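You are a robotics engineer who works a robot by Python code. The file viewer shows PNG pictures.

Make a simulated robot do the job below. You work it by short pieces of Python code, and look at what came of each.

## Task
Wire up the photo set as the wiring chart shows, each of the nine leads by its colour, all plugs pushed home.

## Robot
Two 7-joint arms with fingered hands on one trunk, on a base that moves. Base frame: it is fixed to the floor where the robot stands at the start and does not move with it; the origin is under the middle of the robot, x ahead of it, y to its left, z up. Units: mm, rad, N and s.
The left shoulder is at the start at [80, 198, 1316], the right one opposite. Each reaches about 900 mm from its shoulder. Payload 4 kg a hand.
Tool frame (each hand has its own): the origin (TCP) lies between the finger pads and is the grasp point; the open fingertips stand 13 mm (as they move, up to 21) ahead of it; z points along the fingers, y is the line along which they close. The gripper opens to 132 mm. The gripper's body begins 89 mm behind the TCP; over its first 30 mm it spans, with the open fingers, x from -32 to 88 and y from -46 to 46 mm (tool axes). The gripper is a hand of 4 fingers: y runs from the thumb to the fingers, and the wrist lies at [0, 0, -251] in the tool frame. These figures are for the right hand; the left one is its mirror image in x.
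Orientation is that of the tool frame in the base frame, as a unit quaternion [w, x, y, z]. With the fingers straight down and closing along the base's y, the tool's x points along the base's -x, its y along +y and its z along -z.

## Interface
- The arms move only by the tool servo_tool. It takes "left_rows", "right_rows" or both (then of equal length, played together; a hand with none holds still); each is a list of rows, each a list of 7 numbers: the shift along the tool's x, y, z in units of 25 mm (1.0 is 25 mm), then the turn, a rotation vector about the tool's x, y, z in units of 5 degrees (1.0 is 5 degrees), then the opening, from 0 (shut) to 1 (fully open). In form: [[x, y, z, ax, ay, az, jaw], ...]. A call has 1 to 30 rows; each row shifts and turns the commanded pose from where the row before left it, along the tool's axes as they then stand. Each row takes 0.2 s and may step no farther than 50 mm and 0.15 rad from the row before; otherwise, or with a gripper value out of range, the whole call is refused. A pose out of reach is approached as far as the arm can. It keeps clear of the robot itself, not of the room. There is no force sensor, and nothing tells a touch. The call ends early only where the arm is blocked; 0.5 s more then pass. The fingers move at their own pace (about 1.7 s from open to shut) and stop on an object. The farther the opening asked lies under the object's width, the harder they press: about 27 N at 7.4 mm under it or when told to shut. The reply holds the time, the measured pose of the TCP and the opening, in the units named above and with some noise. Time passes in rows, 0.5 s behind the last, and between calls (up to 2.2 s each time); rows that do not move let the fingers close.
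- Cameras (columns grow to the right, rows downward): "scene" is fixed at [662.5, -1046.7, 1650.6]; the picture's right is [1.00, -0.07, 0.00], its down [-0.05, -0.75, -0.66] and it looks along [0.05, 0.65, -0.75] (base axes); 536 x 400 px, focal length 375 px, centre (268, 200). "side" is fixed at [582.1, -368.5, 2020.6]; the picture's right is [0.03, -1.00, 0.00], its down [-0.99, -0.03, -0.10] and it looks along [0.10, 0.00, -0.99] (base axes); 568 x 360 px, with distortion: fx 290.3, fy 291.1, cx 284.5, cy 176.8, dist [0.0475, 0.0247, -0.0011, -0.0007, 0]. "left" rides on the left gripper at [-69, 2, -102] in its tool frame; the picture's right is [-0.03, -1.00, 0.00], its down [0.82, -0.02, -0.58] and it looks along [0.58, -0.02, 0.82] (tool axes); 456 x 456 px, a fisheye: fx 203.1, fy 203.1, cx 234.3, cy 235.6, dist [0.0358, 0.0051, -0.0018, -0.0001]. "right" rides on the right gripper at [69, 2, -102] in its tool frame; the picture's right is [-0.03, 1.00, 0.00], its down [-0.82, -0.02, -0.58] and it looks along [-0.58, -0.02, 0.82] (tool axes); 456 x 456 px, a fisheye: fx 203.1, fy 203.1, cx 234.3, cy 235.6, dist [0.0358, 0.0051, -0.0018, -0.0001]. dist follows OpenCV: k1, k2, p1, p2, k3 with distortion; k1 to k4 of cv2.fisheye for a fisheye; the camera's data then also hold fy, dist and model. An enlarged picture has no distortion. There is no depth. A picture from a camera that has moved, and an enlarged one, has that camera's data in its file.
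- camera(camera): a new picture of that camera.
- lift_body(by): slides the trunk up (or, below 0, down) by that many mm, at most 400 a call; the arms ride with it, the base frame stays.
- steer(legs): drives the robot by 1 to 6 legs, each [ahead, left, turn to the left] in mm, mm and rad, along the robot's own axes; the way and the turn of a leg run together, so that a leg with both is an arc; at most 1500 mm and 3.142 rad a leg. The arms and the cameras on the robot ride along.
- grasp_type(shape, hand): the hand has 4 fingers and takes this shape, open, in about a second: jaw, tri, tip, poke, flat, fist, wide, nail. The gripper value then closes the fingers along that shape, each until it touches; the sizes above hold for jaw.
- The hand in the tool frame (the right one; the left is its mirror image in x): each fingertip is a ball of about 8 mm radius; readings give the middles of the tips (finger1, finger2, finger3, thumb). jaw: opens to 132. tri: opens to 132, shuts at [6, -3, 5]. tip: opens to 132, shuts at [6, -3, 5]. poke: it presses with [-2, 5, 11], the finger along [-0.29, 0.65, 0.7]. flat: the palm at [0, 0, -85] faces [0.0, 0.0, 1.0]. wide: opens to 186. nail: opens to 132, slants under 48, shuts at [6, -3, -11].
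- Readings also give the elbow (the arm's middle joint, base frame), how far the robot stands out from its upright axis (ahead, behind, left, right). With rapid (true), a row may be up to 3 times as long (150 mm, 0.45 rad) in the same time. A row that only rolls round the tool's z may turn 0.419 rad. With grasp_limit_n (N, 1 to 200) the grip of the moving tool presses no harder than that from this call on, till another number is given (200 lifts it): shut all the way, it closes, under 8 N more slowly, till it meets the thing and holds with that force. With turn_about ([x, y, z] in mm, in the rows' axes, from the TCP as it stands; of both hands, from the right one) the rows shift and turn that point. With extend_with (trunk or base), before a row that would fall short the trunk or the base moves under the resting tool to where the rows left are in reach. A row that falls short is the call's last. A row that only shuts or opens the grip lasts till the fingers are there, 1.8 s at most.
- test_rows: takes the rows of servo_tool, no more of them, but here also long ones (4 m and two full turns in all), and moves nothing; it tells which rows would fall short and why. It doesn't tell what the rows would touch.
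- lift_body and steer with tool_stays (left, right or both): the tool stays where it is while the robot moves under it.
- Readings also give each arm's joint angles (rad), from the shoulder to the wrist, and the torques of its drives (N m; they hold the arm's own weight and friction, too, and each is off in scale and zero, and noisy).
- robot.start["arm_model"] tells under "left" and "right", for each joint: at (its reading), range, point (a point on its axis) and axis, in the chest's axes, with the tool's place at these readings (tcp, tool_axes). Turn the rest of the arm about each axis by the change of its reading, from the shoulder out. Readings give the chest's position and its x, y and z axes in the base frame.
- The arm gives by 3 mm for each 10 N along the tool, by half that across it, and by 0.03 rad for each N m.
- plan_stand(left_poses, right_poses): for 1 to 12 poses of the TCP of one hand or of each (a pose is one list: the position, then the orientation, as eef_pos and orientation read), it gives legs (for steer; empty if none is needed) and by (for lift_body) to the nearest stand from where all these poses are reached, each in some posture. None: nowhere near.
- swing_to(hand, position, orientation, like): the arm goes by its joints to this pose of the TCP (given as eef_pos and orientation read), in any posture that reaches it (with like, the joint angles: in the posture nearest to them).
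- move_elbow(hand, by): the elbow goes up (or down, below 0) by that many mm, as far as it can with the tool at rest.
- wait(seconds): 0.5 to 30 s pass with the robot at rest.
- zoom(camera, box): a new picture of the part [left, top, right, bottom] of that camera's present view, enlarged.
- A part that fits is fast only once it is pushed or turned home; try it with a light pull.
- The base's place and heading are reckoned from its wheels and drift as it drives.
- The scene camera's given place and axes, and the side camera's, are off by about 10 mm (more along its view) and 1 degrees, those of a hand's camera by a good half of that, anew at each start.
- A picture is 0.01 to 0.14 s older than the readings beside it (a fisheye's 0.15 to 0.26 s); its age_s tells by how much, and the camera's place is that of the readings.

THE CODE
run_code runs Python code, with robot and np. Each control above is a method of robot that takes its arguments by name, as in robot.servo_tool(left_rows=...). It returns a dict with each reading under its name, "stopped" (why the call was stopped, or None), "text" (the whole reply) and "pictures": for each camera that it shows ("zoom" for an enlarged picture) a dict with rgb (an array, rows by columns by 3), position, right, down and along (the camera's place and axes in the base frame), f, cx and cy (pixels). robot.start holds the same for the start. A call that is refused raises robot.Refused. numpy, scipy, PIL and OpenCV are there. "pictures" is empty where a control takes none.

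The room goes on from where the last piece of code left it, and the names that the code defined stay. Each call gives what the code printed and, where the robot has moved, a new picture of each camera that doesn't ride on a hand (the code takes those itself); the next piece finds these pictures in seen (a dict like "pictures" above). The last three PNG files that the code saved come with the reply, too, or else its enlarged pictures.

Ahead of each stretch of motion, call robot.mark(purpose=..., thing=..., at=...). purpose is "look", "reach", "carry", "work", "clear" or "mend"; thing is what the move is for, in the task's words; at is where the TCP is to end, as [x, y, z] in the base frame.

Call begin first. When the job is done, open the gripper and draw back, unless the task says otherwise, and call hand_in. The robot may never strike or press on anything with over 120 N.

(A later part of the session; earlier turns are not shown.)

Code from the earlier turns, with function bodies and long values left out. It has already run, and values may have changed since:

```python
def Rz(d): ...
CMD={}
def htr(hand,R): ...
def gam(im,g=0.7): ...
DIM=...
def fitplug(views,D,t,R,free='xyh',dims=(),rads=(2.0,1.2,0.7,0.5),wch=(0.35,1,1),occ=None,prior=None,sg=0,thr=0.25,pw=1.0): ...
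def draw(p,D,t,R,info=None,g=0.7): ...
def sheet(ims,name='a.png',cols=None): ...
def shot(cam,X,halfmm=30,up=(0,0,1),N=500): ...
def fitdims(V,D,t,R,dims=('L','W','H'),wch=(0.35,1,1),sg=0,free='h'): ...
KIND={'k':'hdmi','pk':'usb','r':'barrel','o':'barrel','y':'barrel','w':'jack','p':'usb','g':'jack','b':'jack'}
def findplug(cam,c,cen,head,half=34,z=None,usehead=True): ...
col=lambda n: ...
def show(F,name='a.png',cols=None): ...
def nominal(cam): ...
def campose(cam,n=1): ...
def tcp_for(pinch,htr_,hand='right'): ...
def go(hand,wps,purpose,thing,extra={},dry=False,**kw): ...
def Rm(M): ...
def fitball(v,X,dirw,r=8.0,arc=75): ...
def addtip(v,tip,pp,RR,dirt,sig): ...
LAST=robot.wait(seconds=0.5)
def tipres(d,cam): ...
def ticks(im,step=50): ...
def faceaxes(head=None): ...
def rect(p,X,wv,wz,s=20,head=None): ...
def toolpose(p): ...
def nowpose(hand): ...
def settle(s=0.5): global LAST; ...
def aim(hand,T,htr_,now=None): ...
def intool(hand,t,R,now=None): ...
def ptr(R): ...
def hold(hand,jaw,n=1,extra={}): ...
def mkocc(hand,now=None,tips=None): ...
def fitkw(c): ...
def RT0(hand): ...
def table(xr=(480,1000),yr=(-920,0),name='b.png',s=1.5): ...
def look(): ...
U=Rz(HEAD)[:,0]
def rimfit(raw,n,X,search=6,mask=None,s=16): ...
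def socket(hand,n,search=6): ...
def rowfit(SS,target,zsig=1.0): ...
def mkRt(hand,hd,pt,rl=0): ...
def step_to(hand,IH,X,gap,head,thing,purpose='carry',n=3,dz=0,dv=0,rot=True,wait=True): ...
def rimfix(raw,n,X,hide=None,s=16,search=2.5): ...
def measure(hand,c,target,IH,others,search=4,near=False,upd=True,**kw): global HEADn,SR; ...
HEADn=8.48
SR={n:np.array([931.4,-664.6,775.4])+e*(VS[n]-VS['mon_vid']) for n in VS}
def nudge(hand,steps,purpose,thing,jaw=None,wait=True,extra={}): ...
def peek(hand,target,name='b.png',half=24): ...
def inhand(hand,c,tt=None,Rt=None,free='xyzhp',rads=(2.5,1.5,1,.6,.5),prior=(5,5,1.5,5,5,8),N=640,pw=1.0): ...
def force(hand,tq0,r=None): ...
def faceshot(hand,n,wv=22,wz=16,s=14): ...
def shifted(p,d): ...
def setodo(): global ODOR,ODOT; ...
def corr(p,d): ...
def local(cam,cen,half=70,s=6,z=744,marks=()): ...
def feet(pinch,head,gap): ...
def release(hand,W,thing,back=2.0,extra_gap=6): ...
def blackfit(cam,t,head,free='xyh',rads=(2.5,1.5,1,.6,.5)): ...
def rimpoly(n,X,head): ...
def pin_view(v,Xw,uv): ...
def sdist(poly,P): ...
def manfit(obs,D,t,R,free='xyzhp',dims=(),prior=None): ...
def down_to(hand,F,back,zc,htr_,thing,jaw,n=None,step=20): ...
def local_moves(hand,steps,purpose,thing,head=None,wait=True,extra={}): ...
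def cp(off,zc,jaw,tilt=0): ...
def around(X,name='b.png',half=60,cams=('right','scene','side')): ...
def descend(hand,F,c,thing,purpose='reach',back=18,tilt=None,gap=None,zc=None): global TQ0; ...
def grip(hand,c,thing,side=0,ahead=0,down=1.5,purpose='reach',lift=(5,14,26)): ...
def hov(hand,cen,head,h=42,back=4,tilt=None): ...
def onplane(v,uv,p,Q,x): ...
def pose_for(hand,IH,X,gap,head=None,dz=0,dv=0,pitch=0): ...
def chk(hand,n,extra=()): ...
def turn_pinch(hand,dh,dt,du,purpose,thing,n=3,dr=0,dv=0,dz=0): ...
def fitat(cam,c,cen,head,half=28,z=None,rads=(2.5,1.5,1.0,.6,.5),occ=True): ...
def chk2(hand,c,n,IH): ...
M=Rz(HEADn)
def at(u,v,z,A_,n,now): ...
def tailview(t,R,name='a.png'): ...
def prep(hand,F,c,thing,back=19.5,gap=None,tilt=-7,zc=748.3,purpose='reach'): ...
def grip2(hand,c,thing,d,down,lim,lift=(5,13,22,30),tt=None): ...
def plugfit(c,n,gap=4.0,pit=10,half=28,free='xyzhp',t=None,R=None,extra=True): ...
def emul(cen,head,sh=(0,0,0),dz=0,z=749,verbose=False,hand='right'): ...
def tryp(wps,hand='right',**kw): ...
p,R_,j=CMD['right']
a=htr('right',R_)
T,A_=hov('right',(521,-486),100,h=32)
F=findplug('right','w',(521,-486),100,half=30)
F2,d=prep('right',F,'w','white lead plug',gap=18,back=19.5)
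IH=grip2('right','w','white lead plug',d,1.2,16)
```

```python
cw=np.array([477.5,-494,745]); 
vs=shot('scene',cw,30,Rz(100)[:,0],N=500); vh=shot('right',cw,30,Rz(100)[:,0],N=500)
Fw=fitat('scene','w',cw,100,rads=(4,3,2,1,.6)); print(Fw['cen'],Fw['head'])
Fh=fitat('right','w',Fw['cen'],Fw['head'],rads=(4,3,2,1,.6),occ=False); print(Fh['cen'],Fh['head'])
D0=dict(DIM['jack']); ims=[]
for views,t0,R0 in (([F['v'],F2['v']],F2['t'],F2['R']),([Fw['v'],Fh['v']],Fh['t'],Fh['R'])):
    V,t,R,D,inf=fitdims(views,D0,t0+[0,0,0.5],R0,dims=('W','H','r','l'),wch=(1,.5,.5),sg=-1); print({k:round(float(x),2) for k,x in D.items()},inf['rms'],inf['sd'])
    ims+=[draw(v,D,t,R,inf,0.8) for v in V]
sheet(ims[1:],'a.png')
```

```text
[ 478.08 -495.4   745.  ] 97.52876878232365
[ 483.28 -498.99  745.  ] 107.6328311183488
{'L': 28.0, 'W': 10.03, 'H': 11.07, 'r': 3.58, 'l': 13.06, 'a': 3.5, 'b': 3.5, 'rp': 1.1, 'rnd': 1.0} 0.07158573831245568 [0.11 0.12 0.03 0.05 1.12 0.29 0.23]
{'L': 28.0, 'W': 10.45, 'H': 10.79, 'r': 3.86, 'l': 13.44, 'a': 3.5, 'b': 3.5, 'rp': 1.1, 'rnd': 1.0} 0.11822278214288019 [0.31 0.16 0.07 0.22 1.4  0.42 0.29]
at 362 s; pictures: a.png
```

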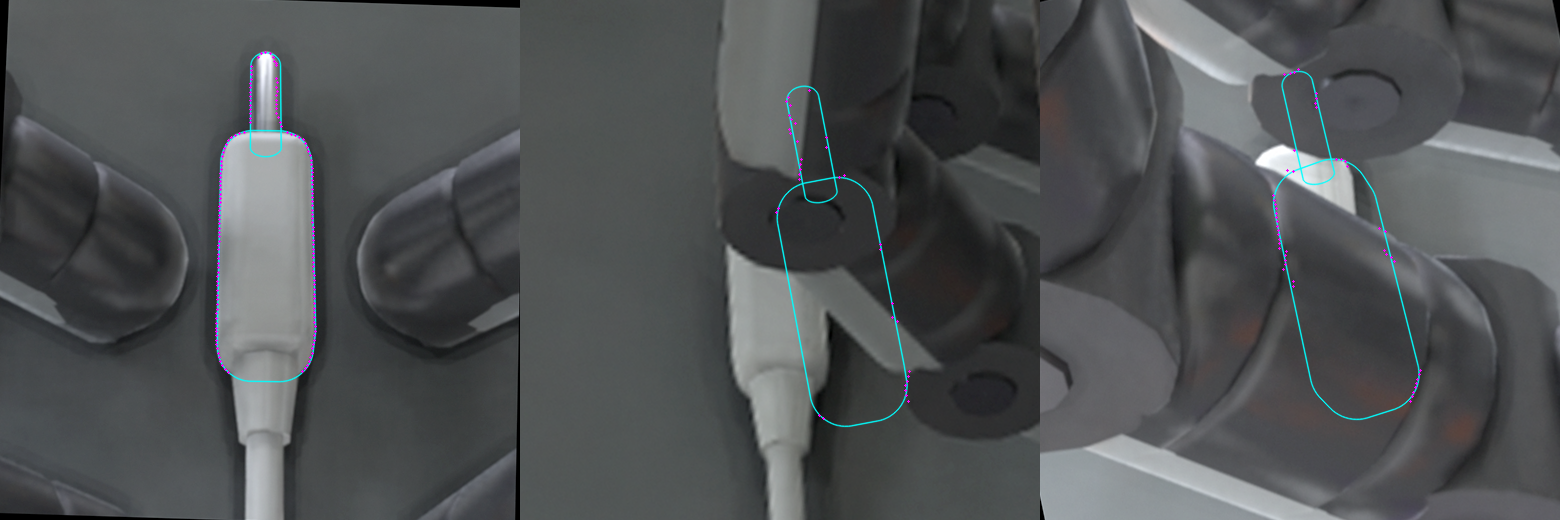

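```python
D0=dict(DIM['jack']); D0.update(W=10.03,r=3.0,l=13.8,rp=1.6); now=IH['now']; p,Q=now
t0=p+Q@np.array([-38.5,0.28,6.4]); R0=Q@mkRt('right',0.1,6.9)
t,R,D,inf=fitplug([IH['v']],D0,t0,R0,'xyzh',dims=('l','r','L'),rads=(1.2,.7,.5),occ=mkocc('right',now),prior=(5,5,1,5,5,5),**fitkw('w'))
print({k:round(float(x),2) for k,x in D.items()},inf['rms'],inf['sd'],intool('right',t,R,now)[0])
sheet([draw(IH['v'],D,t,R,inf,0.8),gam(IH['v']['rgb'],0.8)],'a.png')
```

```text
{'L': 27.85, 'W': 10.03, 'H': 10.0, 'r': 3.12, 'l': 13.11, 'a': 3.5, 'b': 3.5, 'rp': 1.6, 'rnd': 1.0} 0.06892989630240291 [0.69 0.06 0.84 0.31 0.63 0.49 0.99] [-38.27   0.31   6.37]
at 362 s; pictures: a.png
```

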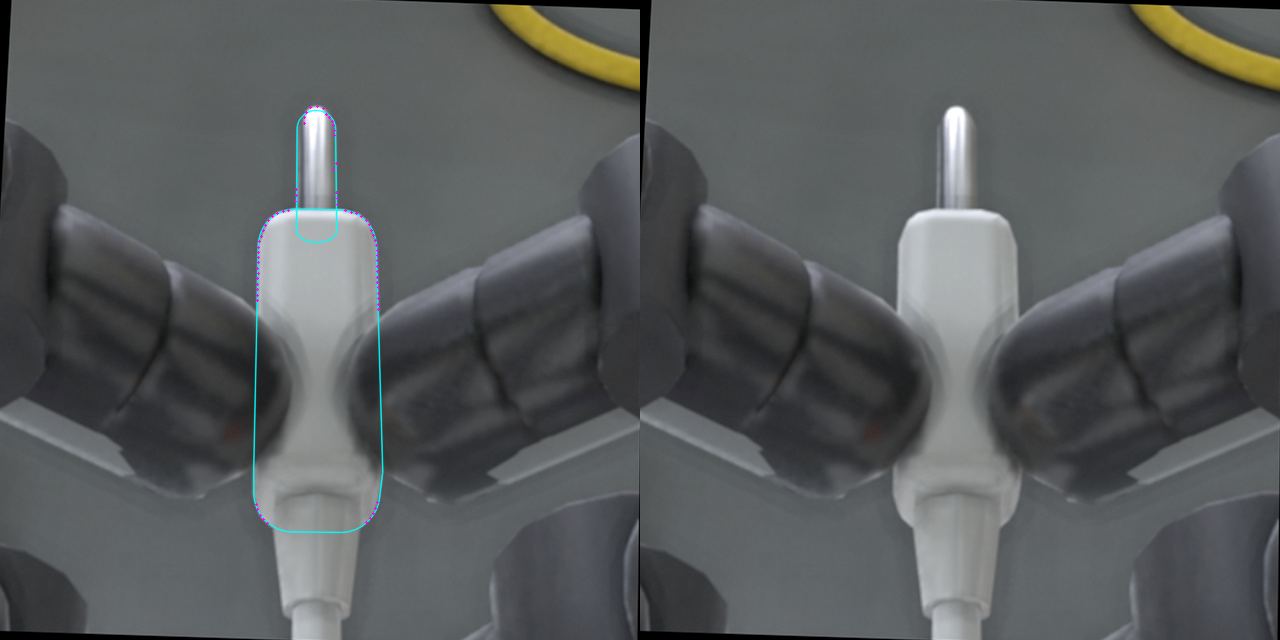

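```python
DIM['jack'].update(L=27.9,W=10.03,r=3.1,l=13.6,rp=1.6)
IH=inhand('right','w',np.array([-38.3,0.3,6.4]),mkRt('right',0.1,6.9),rads=(.8,.5,.4),prior=(5,5,1,5,2,4))
T2,A2=pose_for('right',IH,SR['cam_rem'],17); print(T2,A2)
wps=[(np.array(q,float),(h,-7,0),0) for q,h in zip([(535,-455,862),(600,-450,920),(700,-480,940),(800,-515,880)],(97,78,48,18))]+[(T2+[-10,0,22],A2,0),(T2,A2,0)]
go('right',wps,'carry','white lead plug to camera remote',step=34); settle()
IH=measure('right','w','cam_rem',IH,['H','G','F','E','mon_pow','r_dim'],rads=(1.2,.7,.5,.4),prior=(5,5,1,5,2,4),pw=0.01)
table(xr=(410,990),yr=(-900,-280),s=1.9)
```

```text
in hand [-38.3    0.3    6.48] hpr [ 0.22  6.4  -0.01] sd [0.45 0.05 0.56 0.26 0.93] rms 0.062 84
[ 843.52 -534.34  786.25] [ 8.26 -6.4  -0.01]
right t 366.7 pos [ 843.3 -533.1  787.8] htr [ 8.15 -6.33 -0.12] cmd-meas [ 0.22 -1.24 -1.55] gap 3.2 q [0.075, -0.094, 0.841, 0.93, 2.32, 2.234, 0.564] chest [356.7, -305.8, 1305.7]
in hand [-38.17   0.35   6.39] hpr [-0.06  6.5   0.02] sd [0.5  0.08 0.55 0.38 1.67] rms 0.032 98
[('cam_rem', 0.94, [5.95, 5.94]), ('E', 0.95, [6.13, 6.0]), ('mon_pow', 0.97, [8.22, 8.04])]
row [ 909.29 -522.28  774.21] head 8.5 roll 0.08 sd [0.21 0.06 0.2  0.08 0.08] res [0.1, 0.1, 0.2]
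socket-tip (u,v,z) [18.02 -0.67 -2.08] plug hpr [-0.22  0.25 -0.08] hand [ 8.33 -6.25 -0.1 ]
at 367 s; pictures: scene, side, a.png, b.png
```

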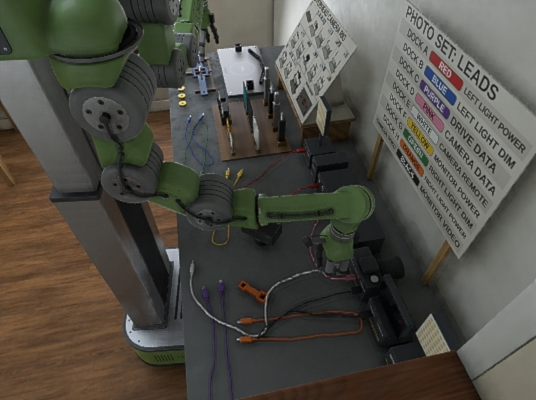

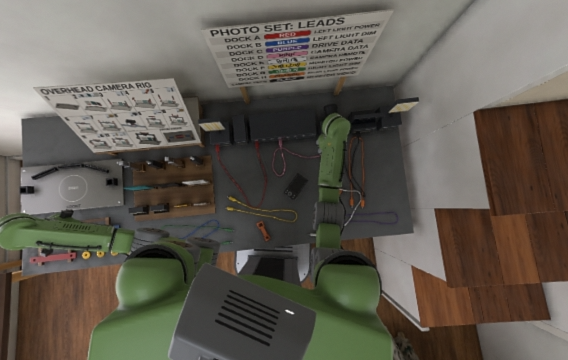

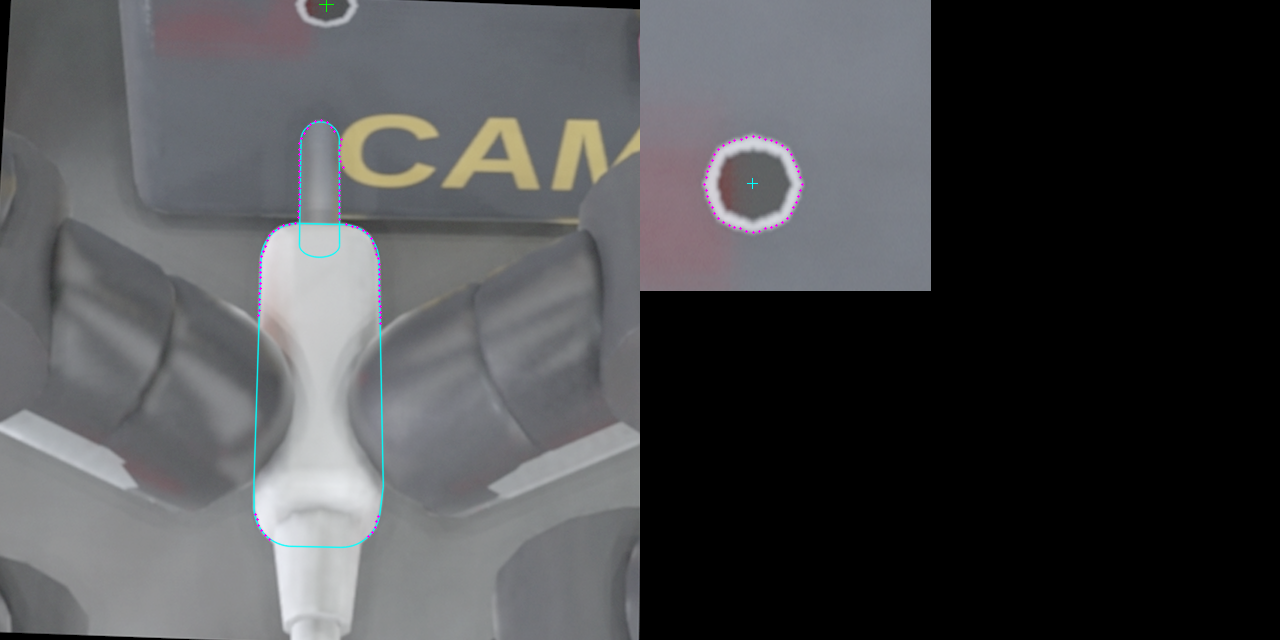

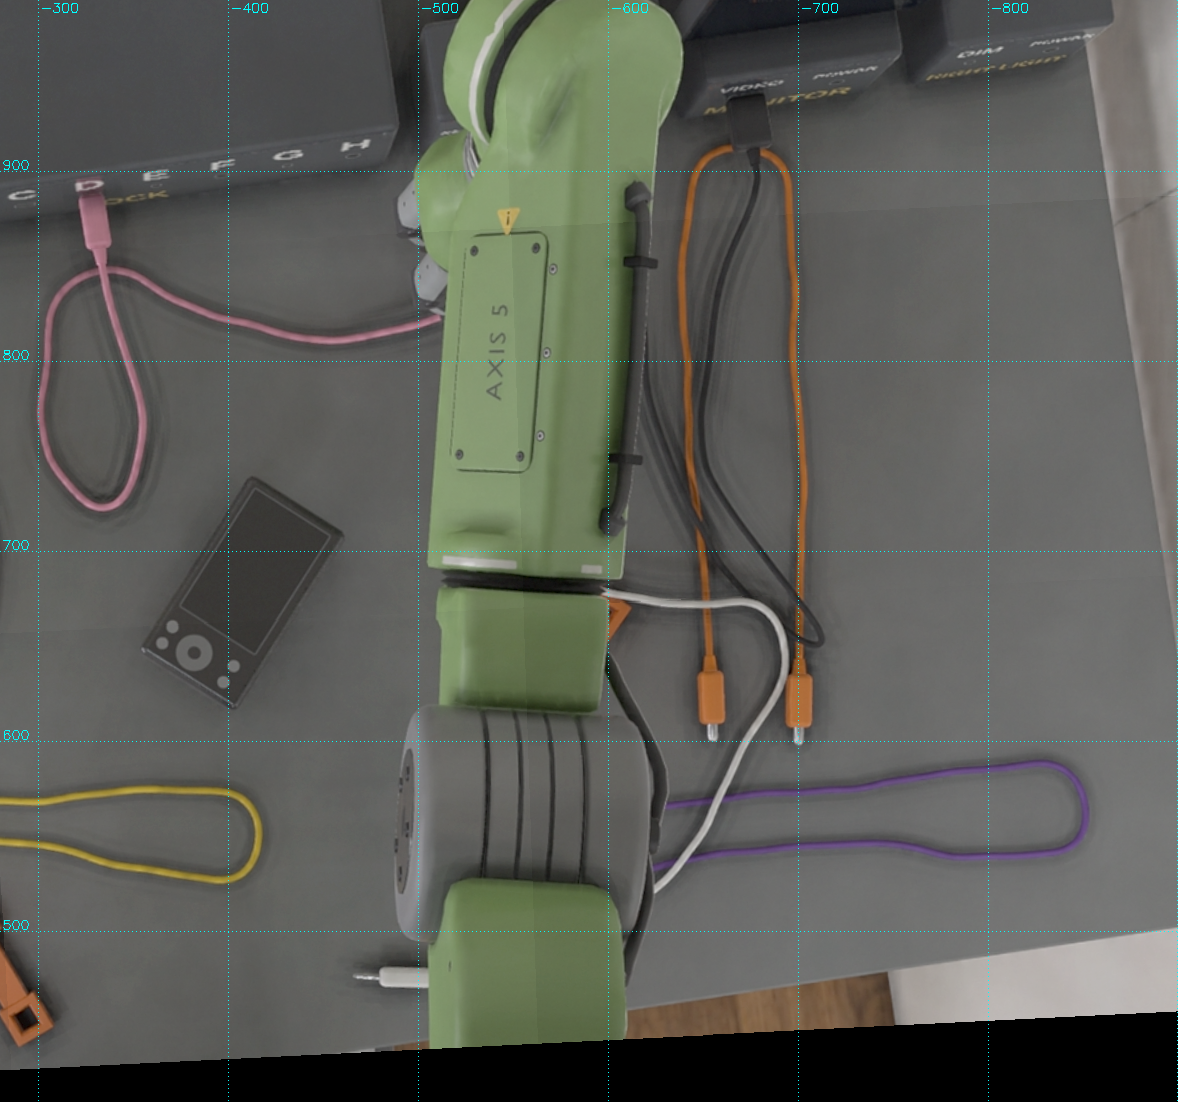

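```python
step_to('right',IH,SR['cam_rem'],3.0,HEADn,'white lead plug to camera remote')
IH=measure('right','w','cam_rem',IH,['H','G','F','E','C','mon_pow','r_dim'],near=True,rads=(.7,.5,.4),prior=(5,5,1,5,2,4),pw=0.01)
```

```text
moved by [15.03  1.35 -1.86] to htr [ 8.49 -6.65  0.07]
in hand [-38.11   0.38   6.27] hpr [0.   6.51 0.01] sd [0.5  0.08 0.55 0.38 1.67] rms 0.036 100
[('cam_rem', 1, [5.83, 5.93]), ('F', 0.97, [7.92, 7.93]), ('E', 0.94, [6.06, 5.93]), ('C', 0.95, [11.14, 5.23]), ('mon_pow', 0.96, [8.23, 8.01])]
row [ 909.67 -523.47  775.17] head 8.45 roll 0.07 sd [0.15 0.05 0.17 0.06 0.06] res [0.1, 0.2, 0.1, 0.3, 0.2]
socket-tip (u,v,z) [ 2.73 -0.08 -0.98] plug hpr [-0.14  0.27 -0.09] hand [ 8.3  -6.23 -0.1 ]
at 369 s; pictures: scene, side, a.png
```

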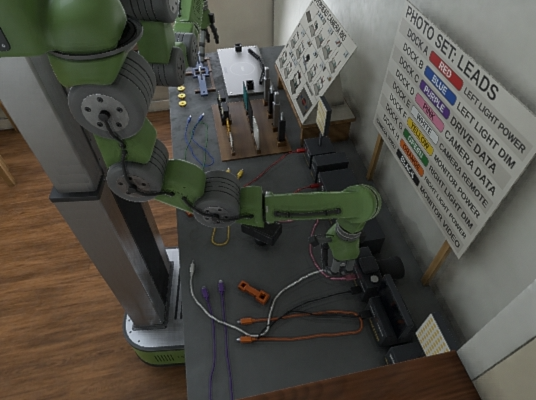

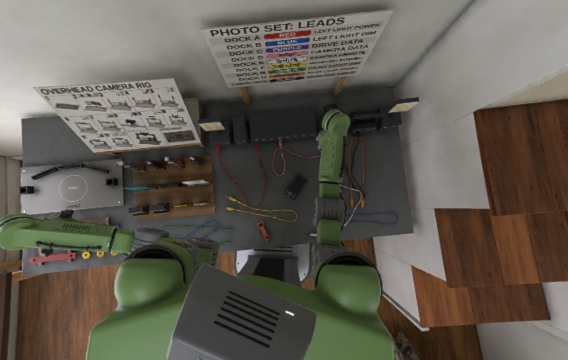

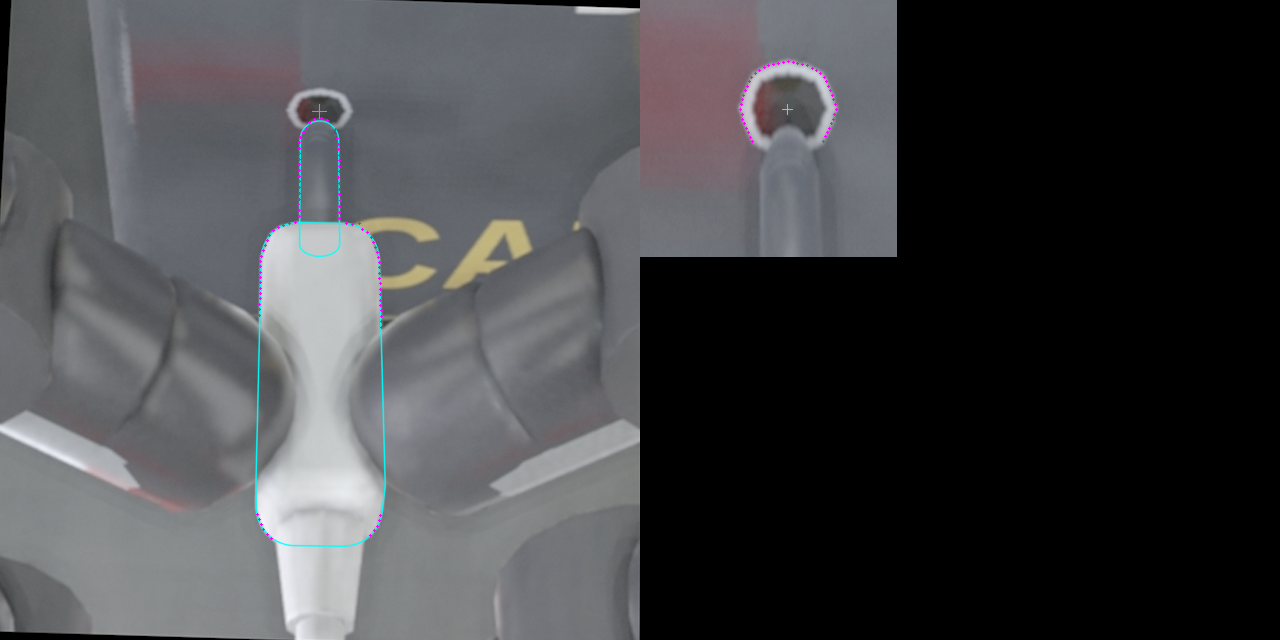

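```python
TQ0=np.array(LAST['right_joint torques'])
nudge('right',[(2,0,-0.5),(4.5,0,-0.5),(7,0,-0.5)],'work','white lead plug into camera remote')
I2=chk2('right','w','cam_rem',IH)
```

```text
right t 370.7 pos [ 863.8 -531.6  785.2] htr [ 8.26 -6.22 -0.13] cmd-meas [ 1.68 -0.35 -1.31] gap 3.2 q [0.068, 0.003, 0.792, 0.841, 2.363, 2.166, 0.611] chest [356.8, -304.9, 1311.4]
torq [-0.82, 12.22, 11.94, 5.21, 0.03, 0.17, -0.01] tips [[18.5, 4.9, 3.0], [-17.5, 10.4, 4.1], [-16.9, -10.2, 3.6], [17.2, -4.9, 4.4]]
force [ 2.66  0.04 -0.01]
in hand [-37.82   0.53   6.01] hpr [ 0.35  6.61 -0.03] sd [0.75 0.08 0.74 0.39 2.8 ] rms 0.035 88
socket-body [10.3  -0.09 -1.18] plug hpr [ 0.25  0.3  -0.08]
at 371 s; pictures: scene, side, a.png
```

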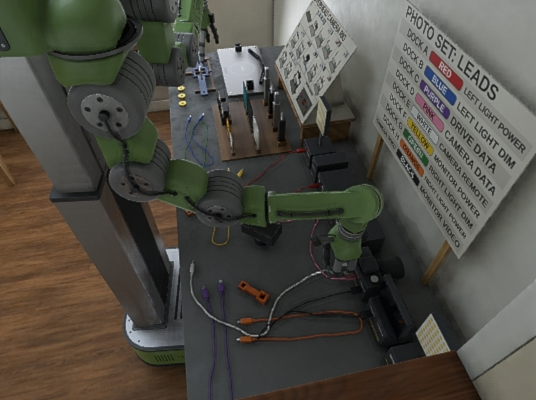

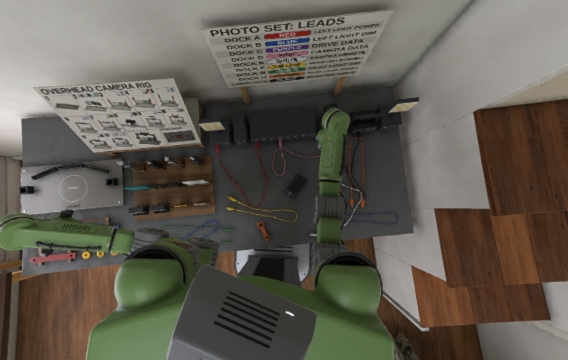

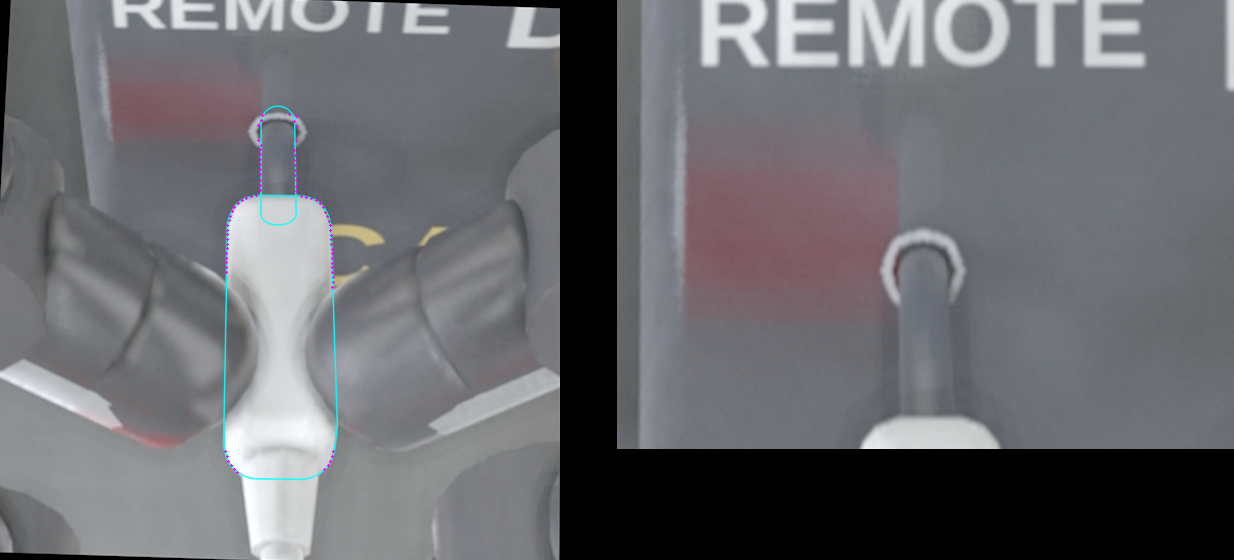

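```python
nudge('right',[(2.5,0,0),(5,0,0),(7.5,0,0),(10,0,0)],'work','white lead plug into camera remote')
I2=chk2('right','w','cam_rem',I2)
```

```text
right t 372.3 pos [ 869.8 -530.6  786.1] htr [ 8.27 -6.55  0.01] cmd-meas [ 5.57  0.12 -2.21] gap 3.2 q [0.065, 0.054, 0.761, 0.808, 2.372, 2.155, 0.621] chest [353.6, -306.6, 1312.2]
torq [-1.3, 17.41, 15.16, 7.03, 0.41, -1.13, -0.06] tips [[18.5, 4.9, 3.0], [-17.5, 10.4, 4.1], [-16.9, -10.2, 3.6], [17.2, -4.9, 4.4]]
force [12.35 -0.45 -1.45]
in hand [-36.9    0.67   5.92] hpr [ 0.77  6.81 -0.07] sd [0.71 0.08 0.71 0.33 2.76] rms 0.038 78
socket-body [ 5.08 -0.22 -0.29] plug hpr [ 0.65  0.39 -0.07]
at 372 s; pictures: scene, side, a.png
```

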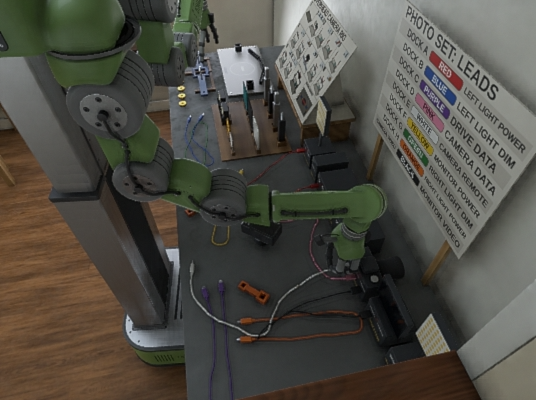

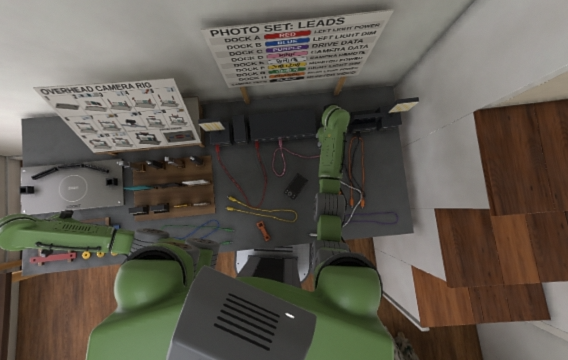

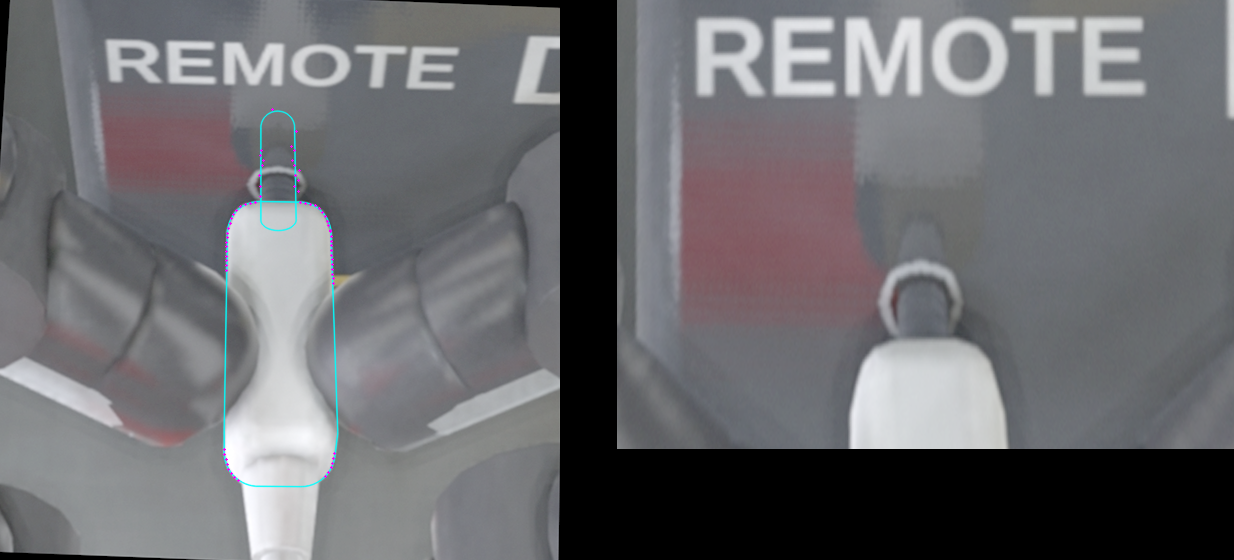

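```python
nudge('right',[(0,0,0),(2,-0.1,0),(4,-0.1,0),(6,-0.1,0)],'work','white lead plug into camera remote',extra=dict(grasp_limit_n=19))
I2=chk2('right','w','cam_rem',I2)
```

```text
right t 374.1 pos [ 875.  -528.2  785.7] htr [ 8.51 -7.01  0.06] cmd-meas [ 6.32 -1.5  -1.81] gap 2.9 q [0.061, 0.089, 0.742, 0.784, 2.374, 2.15, 0.625] chest [353.5, -305.8, 1312.4]
torq [-2.84, 18.09, 15.53, 7.47, 0.76, -1.41, -0.16] tips [[18.5, 4.9, 3.0], [-17.5, 10.4, 4.1], [-16.9, -10.2, 3.6], [17.2, -4.9, 4.4]]
force [15.81  0.78 -3.24]
in hand [-36.44   0.3    5.66] hpr [0.11 6.28 0.  ] sd [0.7  0.08 0.69 0.31 2.67] rms 0.04 67
socket-body [-0.03 -0.27 -0.65] plug hpr [ 0.17 -0.67  0.14]
at 374 s; pictures: scene, side, a.png
```

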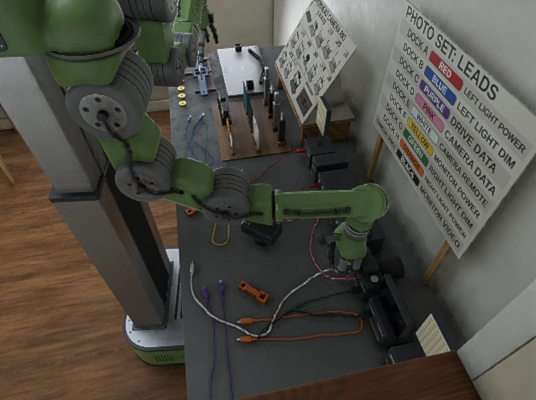

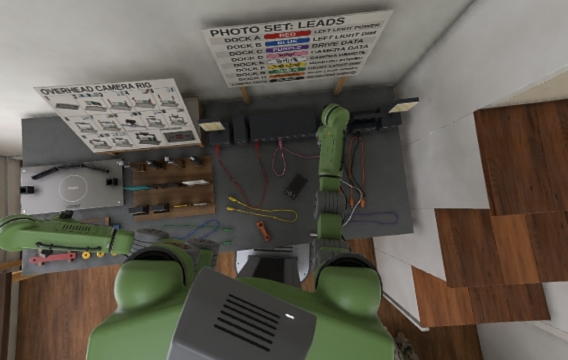

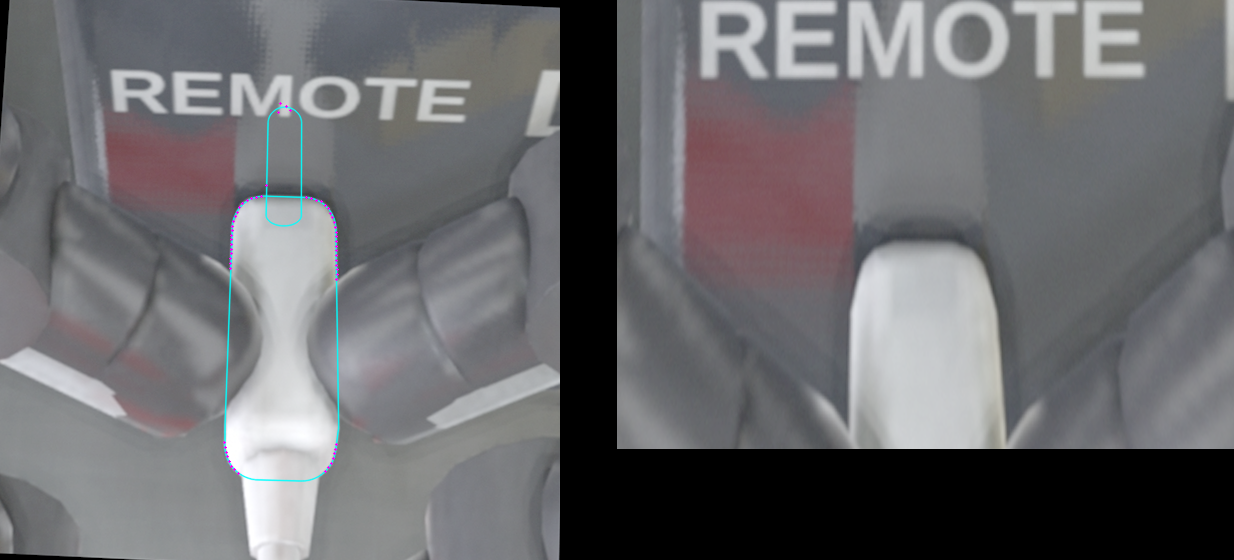

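```python
nudge('right',[(-3.5,0,0),(-7,0,0),(-10.2,0,0)],'work','white lead plug in camera remote, light pull')
I2=chk2('right','w','cam_rem',I2)
```

```text
right t 375.5 pos [ 872.8 -530.8  787. ] htr [ 8.49 -6.33 -0.1 ] cmd-meas [-1.57 -0.4  -3.11] gap 2.9 q [0.063, 0.047, 0.768, 0.817, 2.368, 2.157, 0.62] chest [357.6, -305.5, 1311.6]
torq [-0.03, 9.34, 9.59, 3.34, -0.21, 1.1, -0.08] tips [[18.5, 4.9, 3.0], [-17.5, 10.4, 4.1], [-16.9, -10.2, 3.6], [17.2, -4.9, 4.4]]
force [-3.91  0.29  0.19]
in hand [-37.95   0.16   6.14] hpr [-0.38  4.57  0.06] sd [0.81 0.08 0.75 0.41 2.55] rms 0.044 62
socket-body [-0.17 -0.5  -0.68] plug hpr [-0.18 -1.65 -0.14]
at 376 s; pictures: scene, side, a.png
```

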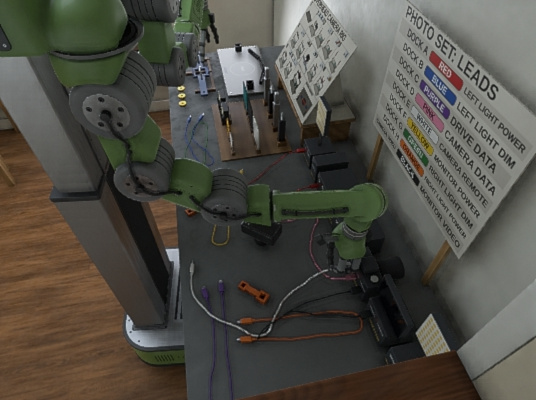

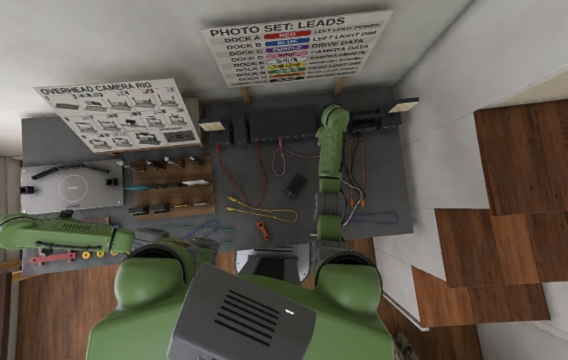

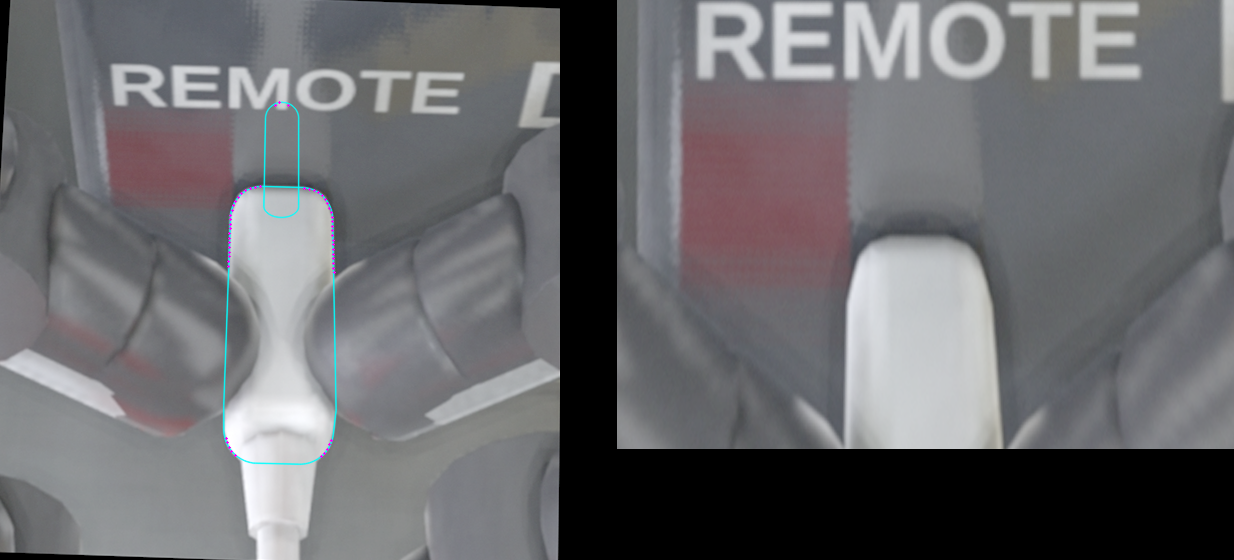

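```python
def letgo(c,n,du,thing,gap=None,dv=0,dz=0):
    j=(gap or DIM[KIND[c]]['W']+5)/132
    nudge('right',[(du,dv,dz),(du,dv,dz),(du,dv,dz,j),(du,dv,dz,j),(du,dv,dz,j)],'clear',thing)
    f=force('right',TQ0); print('force',f)
    v=shot('right',SR[n]-Rz(HEADn)[:,0]*30,48,U,N=560); sheet([gam(v['rgb'],0.5),faceshot('right',n)],'a.png')
letgo('w','cam_rem',2.4,'white lead plug in camera remote')
p,R_,j=CMD['right']; a=htr('right',R_)
T,A_=hov('right',(476,-493),92,h=32)
wps=[(p+M@[-1,0,14],a,j),(p+M@[-6,0,33],a,j),(np.array([740,-505,858.]),(35,-7,0),j),(np.array([590,-495,840.]),(72,-6.5,0),18/132),(T+[14,0,16],(90,-6,0),18/132),(T,A_,18/132)]
print(tryp(wps+[(T+[0,0,-32],(92,-7,0),j)]))
```

```text
right t 377.5 pos [ 872.5 -530.   786.8] htr [ 8.49 -6.57 -0.2 ] cmd-meas [ 1.1  -0.85 -2.91] gap 14.5 q [0.063, 0.052, 0.764, 0.812, 2.367, 2.159, 0.618] chest [356.6, -306.2, 1311.1]
torq [-1.15, 12.07, 11.57, 4.09, -0.09, 0.34, 0.09] tips [[18.3, 15.3, 4.7], [-18.3, 15.8, 4.4], [-18.1, -15.4, 5.4], [17.8, -15.3, 5.3]]
force [ 1.81  0.14 -1.26]
ok n10
at 378 s; pictures: scene, side, a.png
```

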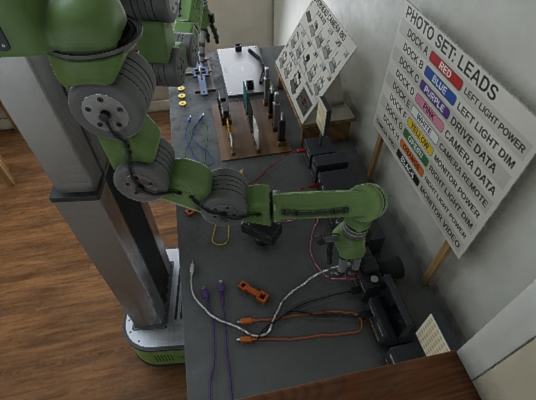

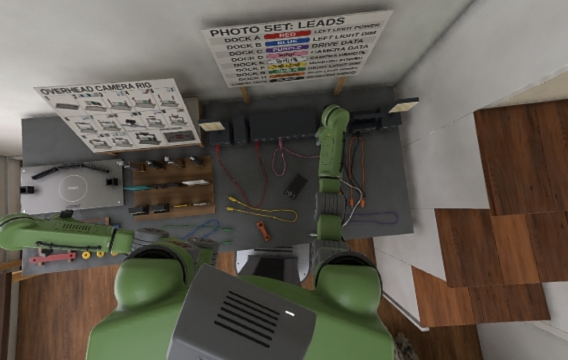

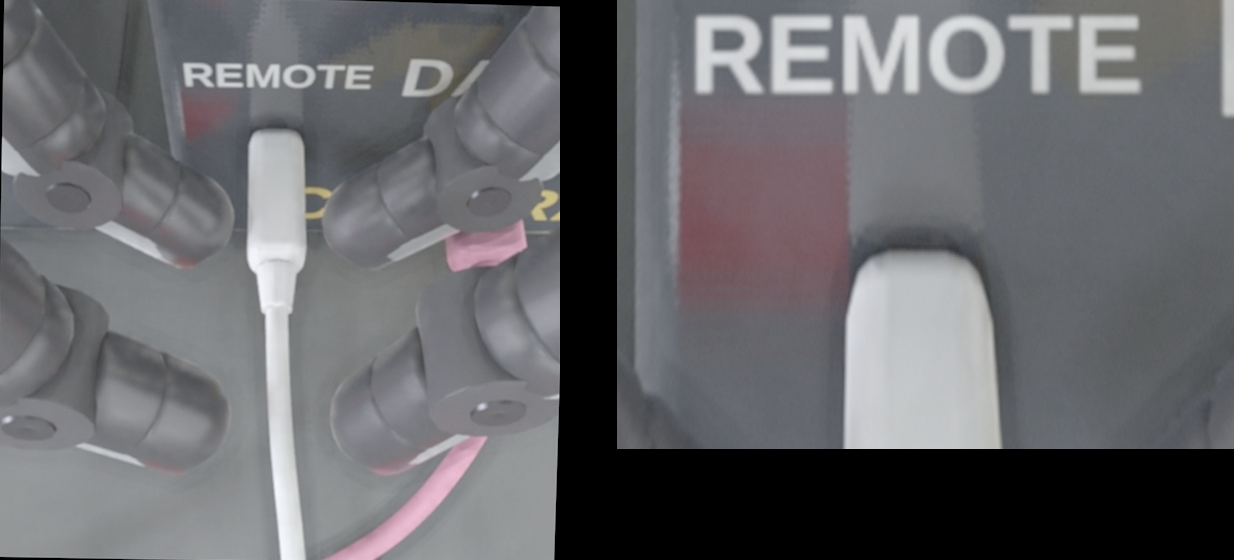

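```python
go('right',wps,'reach','white lead, other plug'); settle()
def seeplug(c,cen,head,gap=18,half=30):
    F=findplug('right',c,cen,head,half=half); print(F['cen'],F['head'],F['inf']['rms'])
    sheet([draw(F['v'],F['D'],F['t'],F['R'],F['inf'],0.7),gam(local('right',F['cen']-F['R'][:,0]*18,60,5,marks=feet((F['t']+F['R']@[-19,0,0]),F['head'],gap)),0.55)],'a.png'); return F
F=seeplug('w',(476,-493),92)
table(xr=(410,990),yr=(-900,-280),s=1.9)
```

```text
right t 381.5 pos [ 474.2 -512.4  784. ] htr [91.93 -6.33 -0.38] cmd-meas [ 2.55 -1.97  2.85] gap 17.6 q [-0.457, -1.175, 0.312, 2.304, 2.484, 1.789, -0.112] chest [354.7, -306.9, 1310.5]
[ 476.8  -493.55  745.  ] 89.0211450612477 0.06719981511123108
at 382 s; pictures: scene, side, a.png, b.png
```

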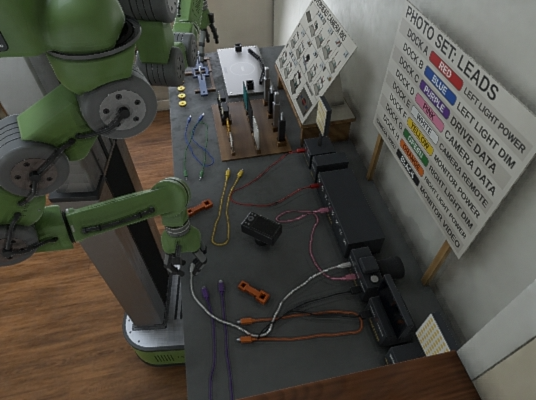

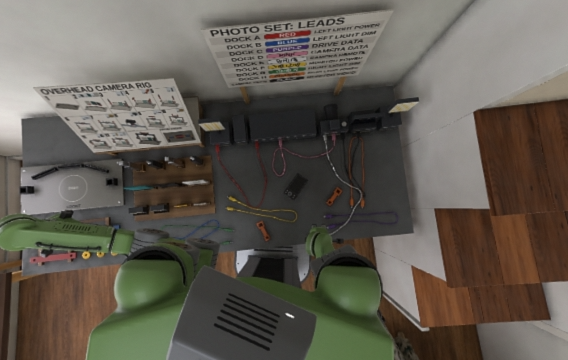

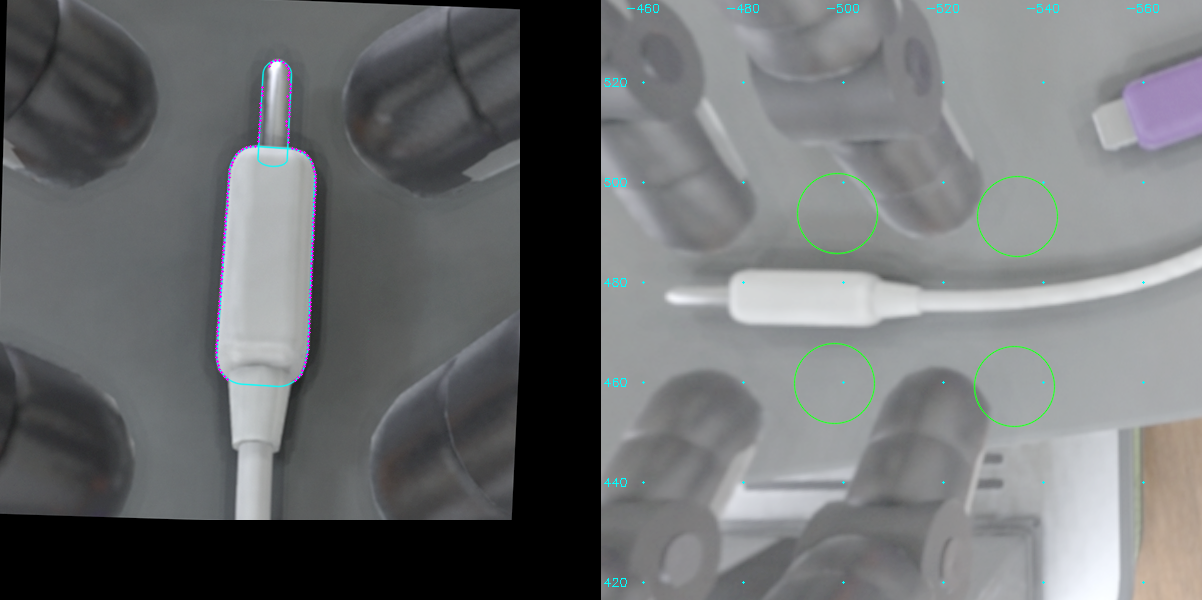

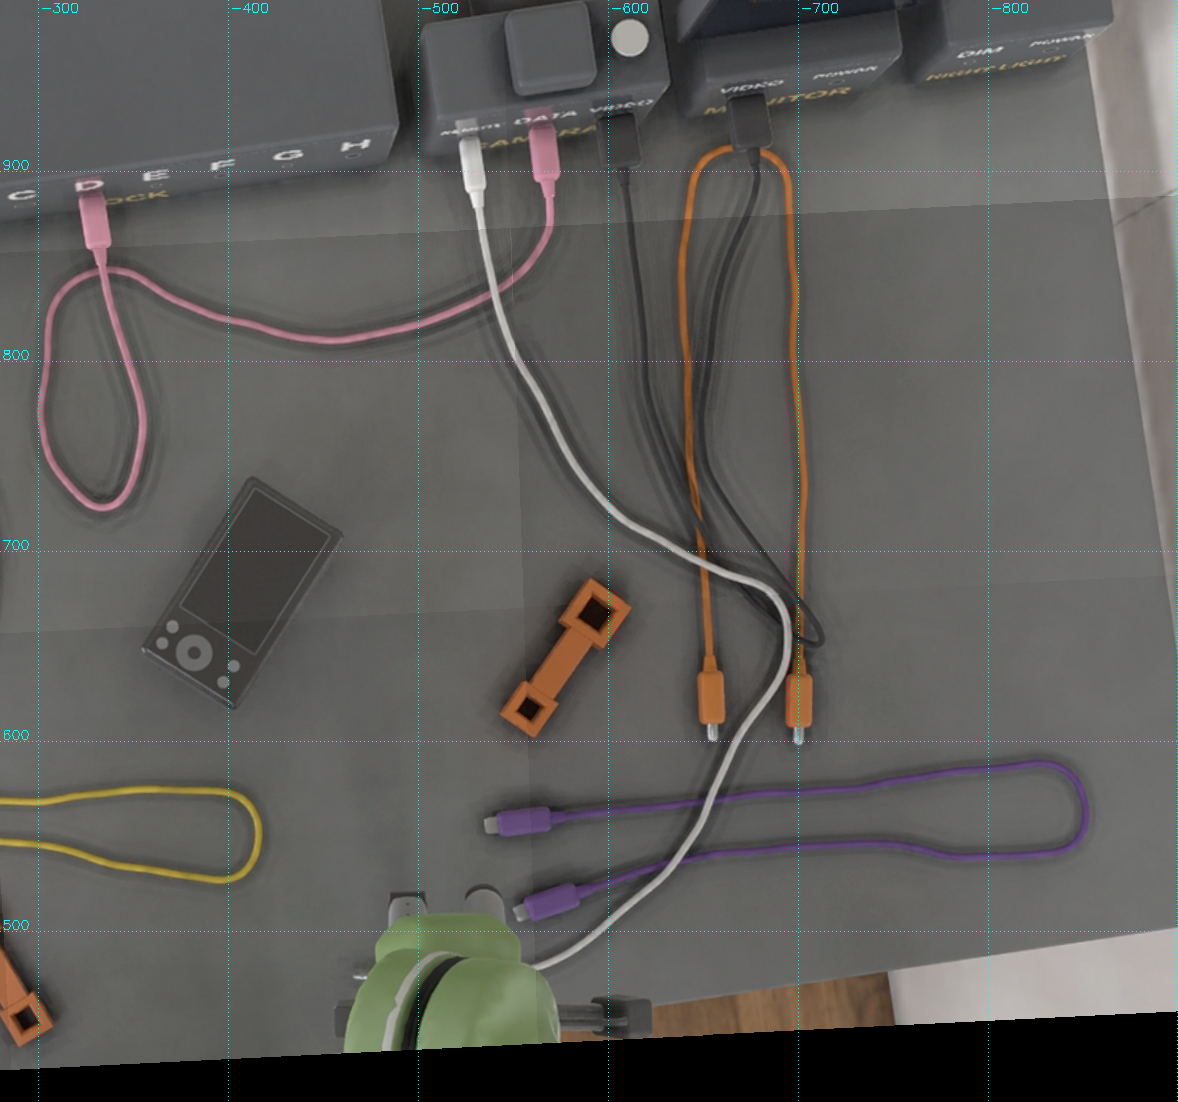

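```python
F2,d=prep('right',F,'w','white lead, other plug',gap=18,back=20)
for prof in [[(490,-505,810),(560,-510,880),(650,-560,950),(770,-540,960),(820,-420,880)],[(490,-505,810),(560,-490,880),(660,-540,950),(770,-540,960),(820,-420,880)]]:
    print(tryp([(np.array(q,float),(h,-7,0),j) for q,h in zip(prof,(88,80,62,35,12))],step=40,astep=8))
```

```text
right t 383.3 pos [ 476.8 -518.7  756.5] htr [89.09 -7.14 -0.22] cmd-meas [ 2.06 -1.18 -0.53] gap 17.9 q [-0.349, -1.061, 0.194, 2.267, 2.492, 1.735, -0.14] chest [354.5, -306.4, 1310.6]
force [-0.3   0.48 -5.28]
to go (ahead,left,up) [ 0.7   0.64 -4.9 ] head -0.1297188858139151 [[17.5, 17.5, 4.8], [-17.9, 16.5, 4.9], [-18.1, -15.4, 5.4], [17.5, -17.1, 5.2]]
 row 8 (row 8: the arm would meet the robot's body; short by 21.0 mm and 0.07 rad; another posture of the arm reaches the last pose; with extend_with the robot looks for a place from which the rows are  n17
 row 10, 11 (row 10: joint 3, 6 at its end (1 is at the shoulder); short by 11.0 mm and 0.052 rad; another posture of the arm reaches the last pose; with extend_with the robot looks for a place from whi n17
at 384 s; pictures: scene, side, a.png
```

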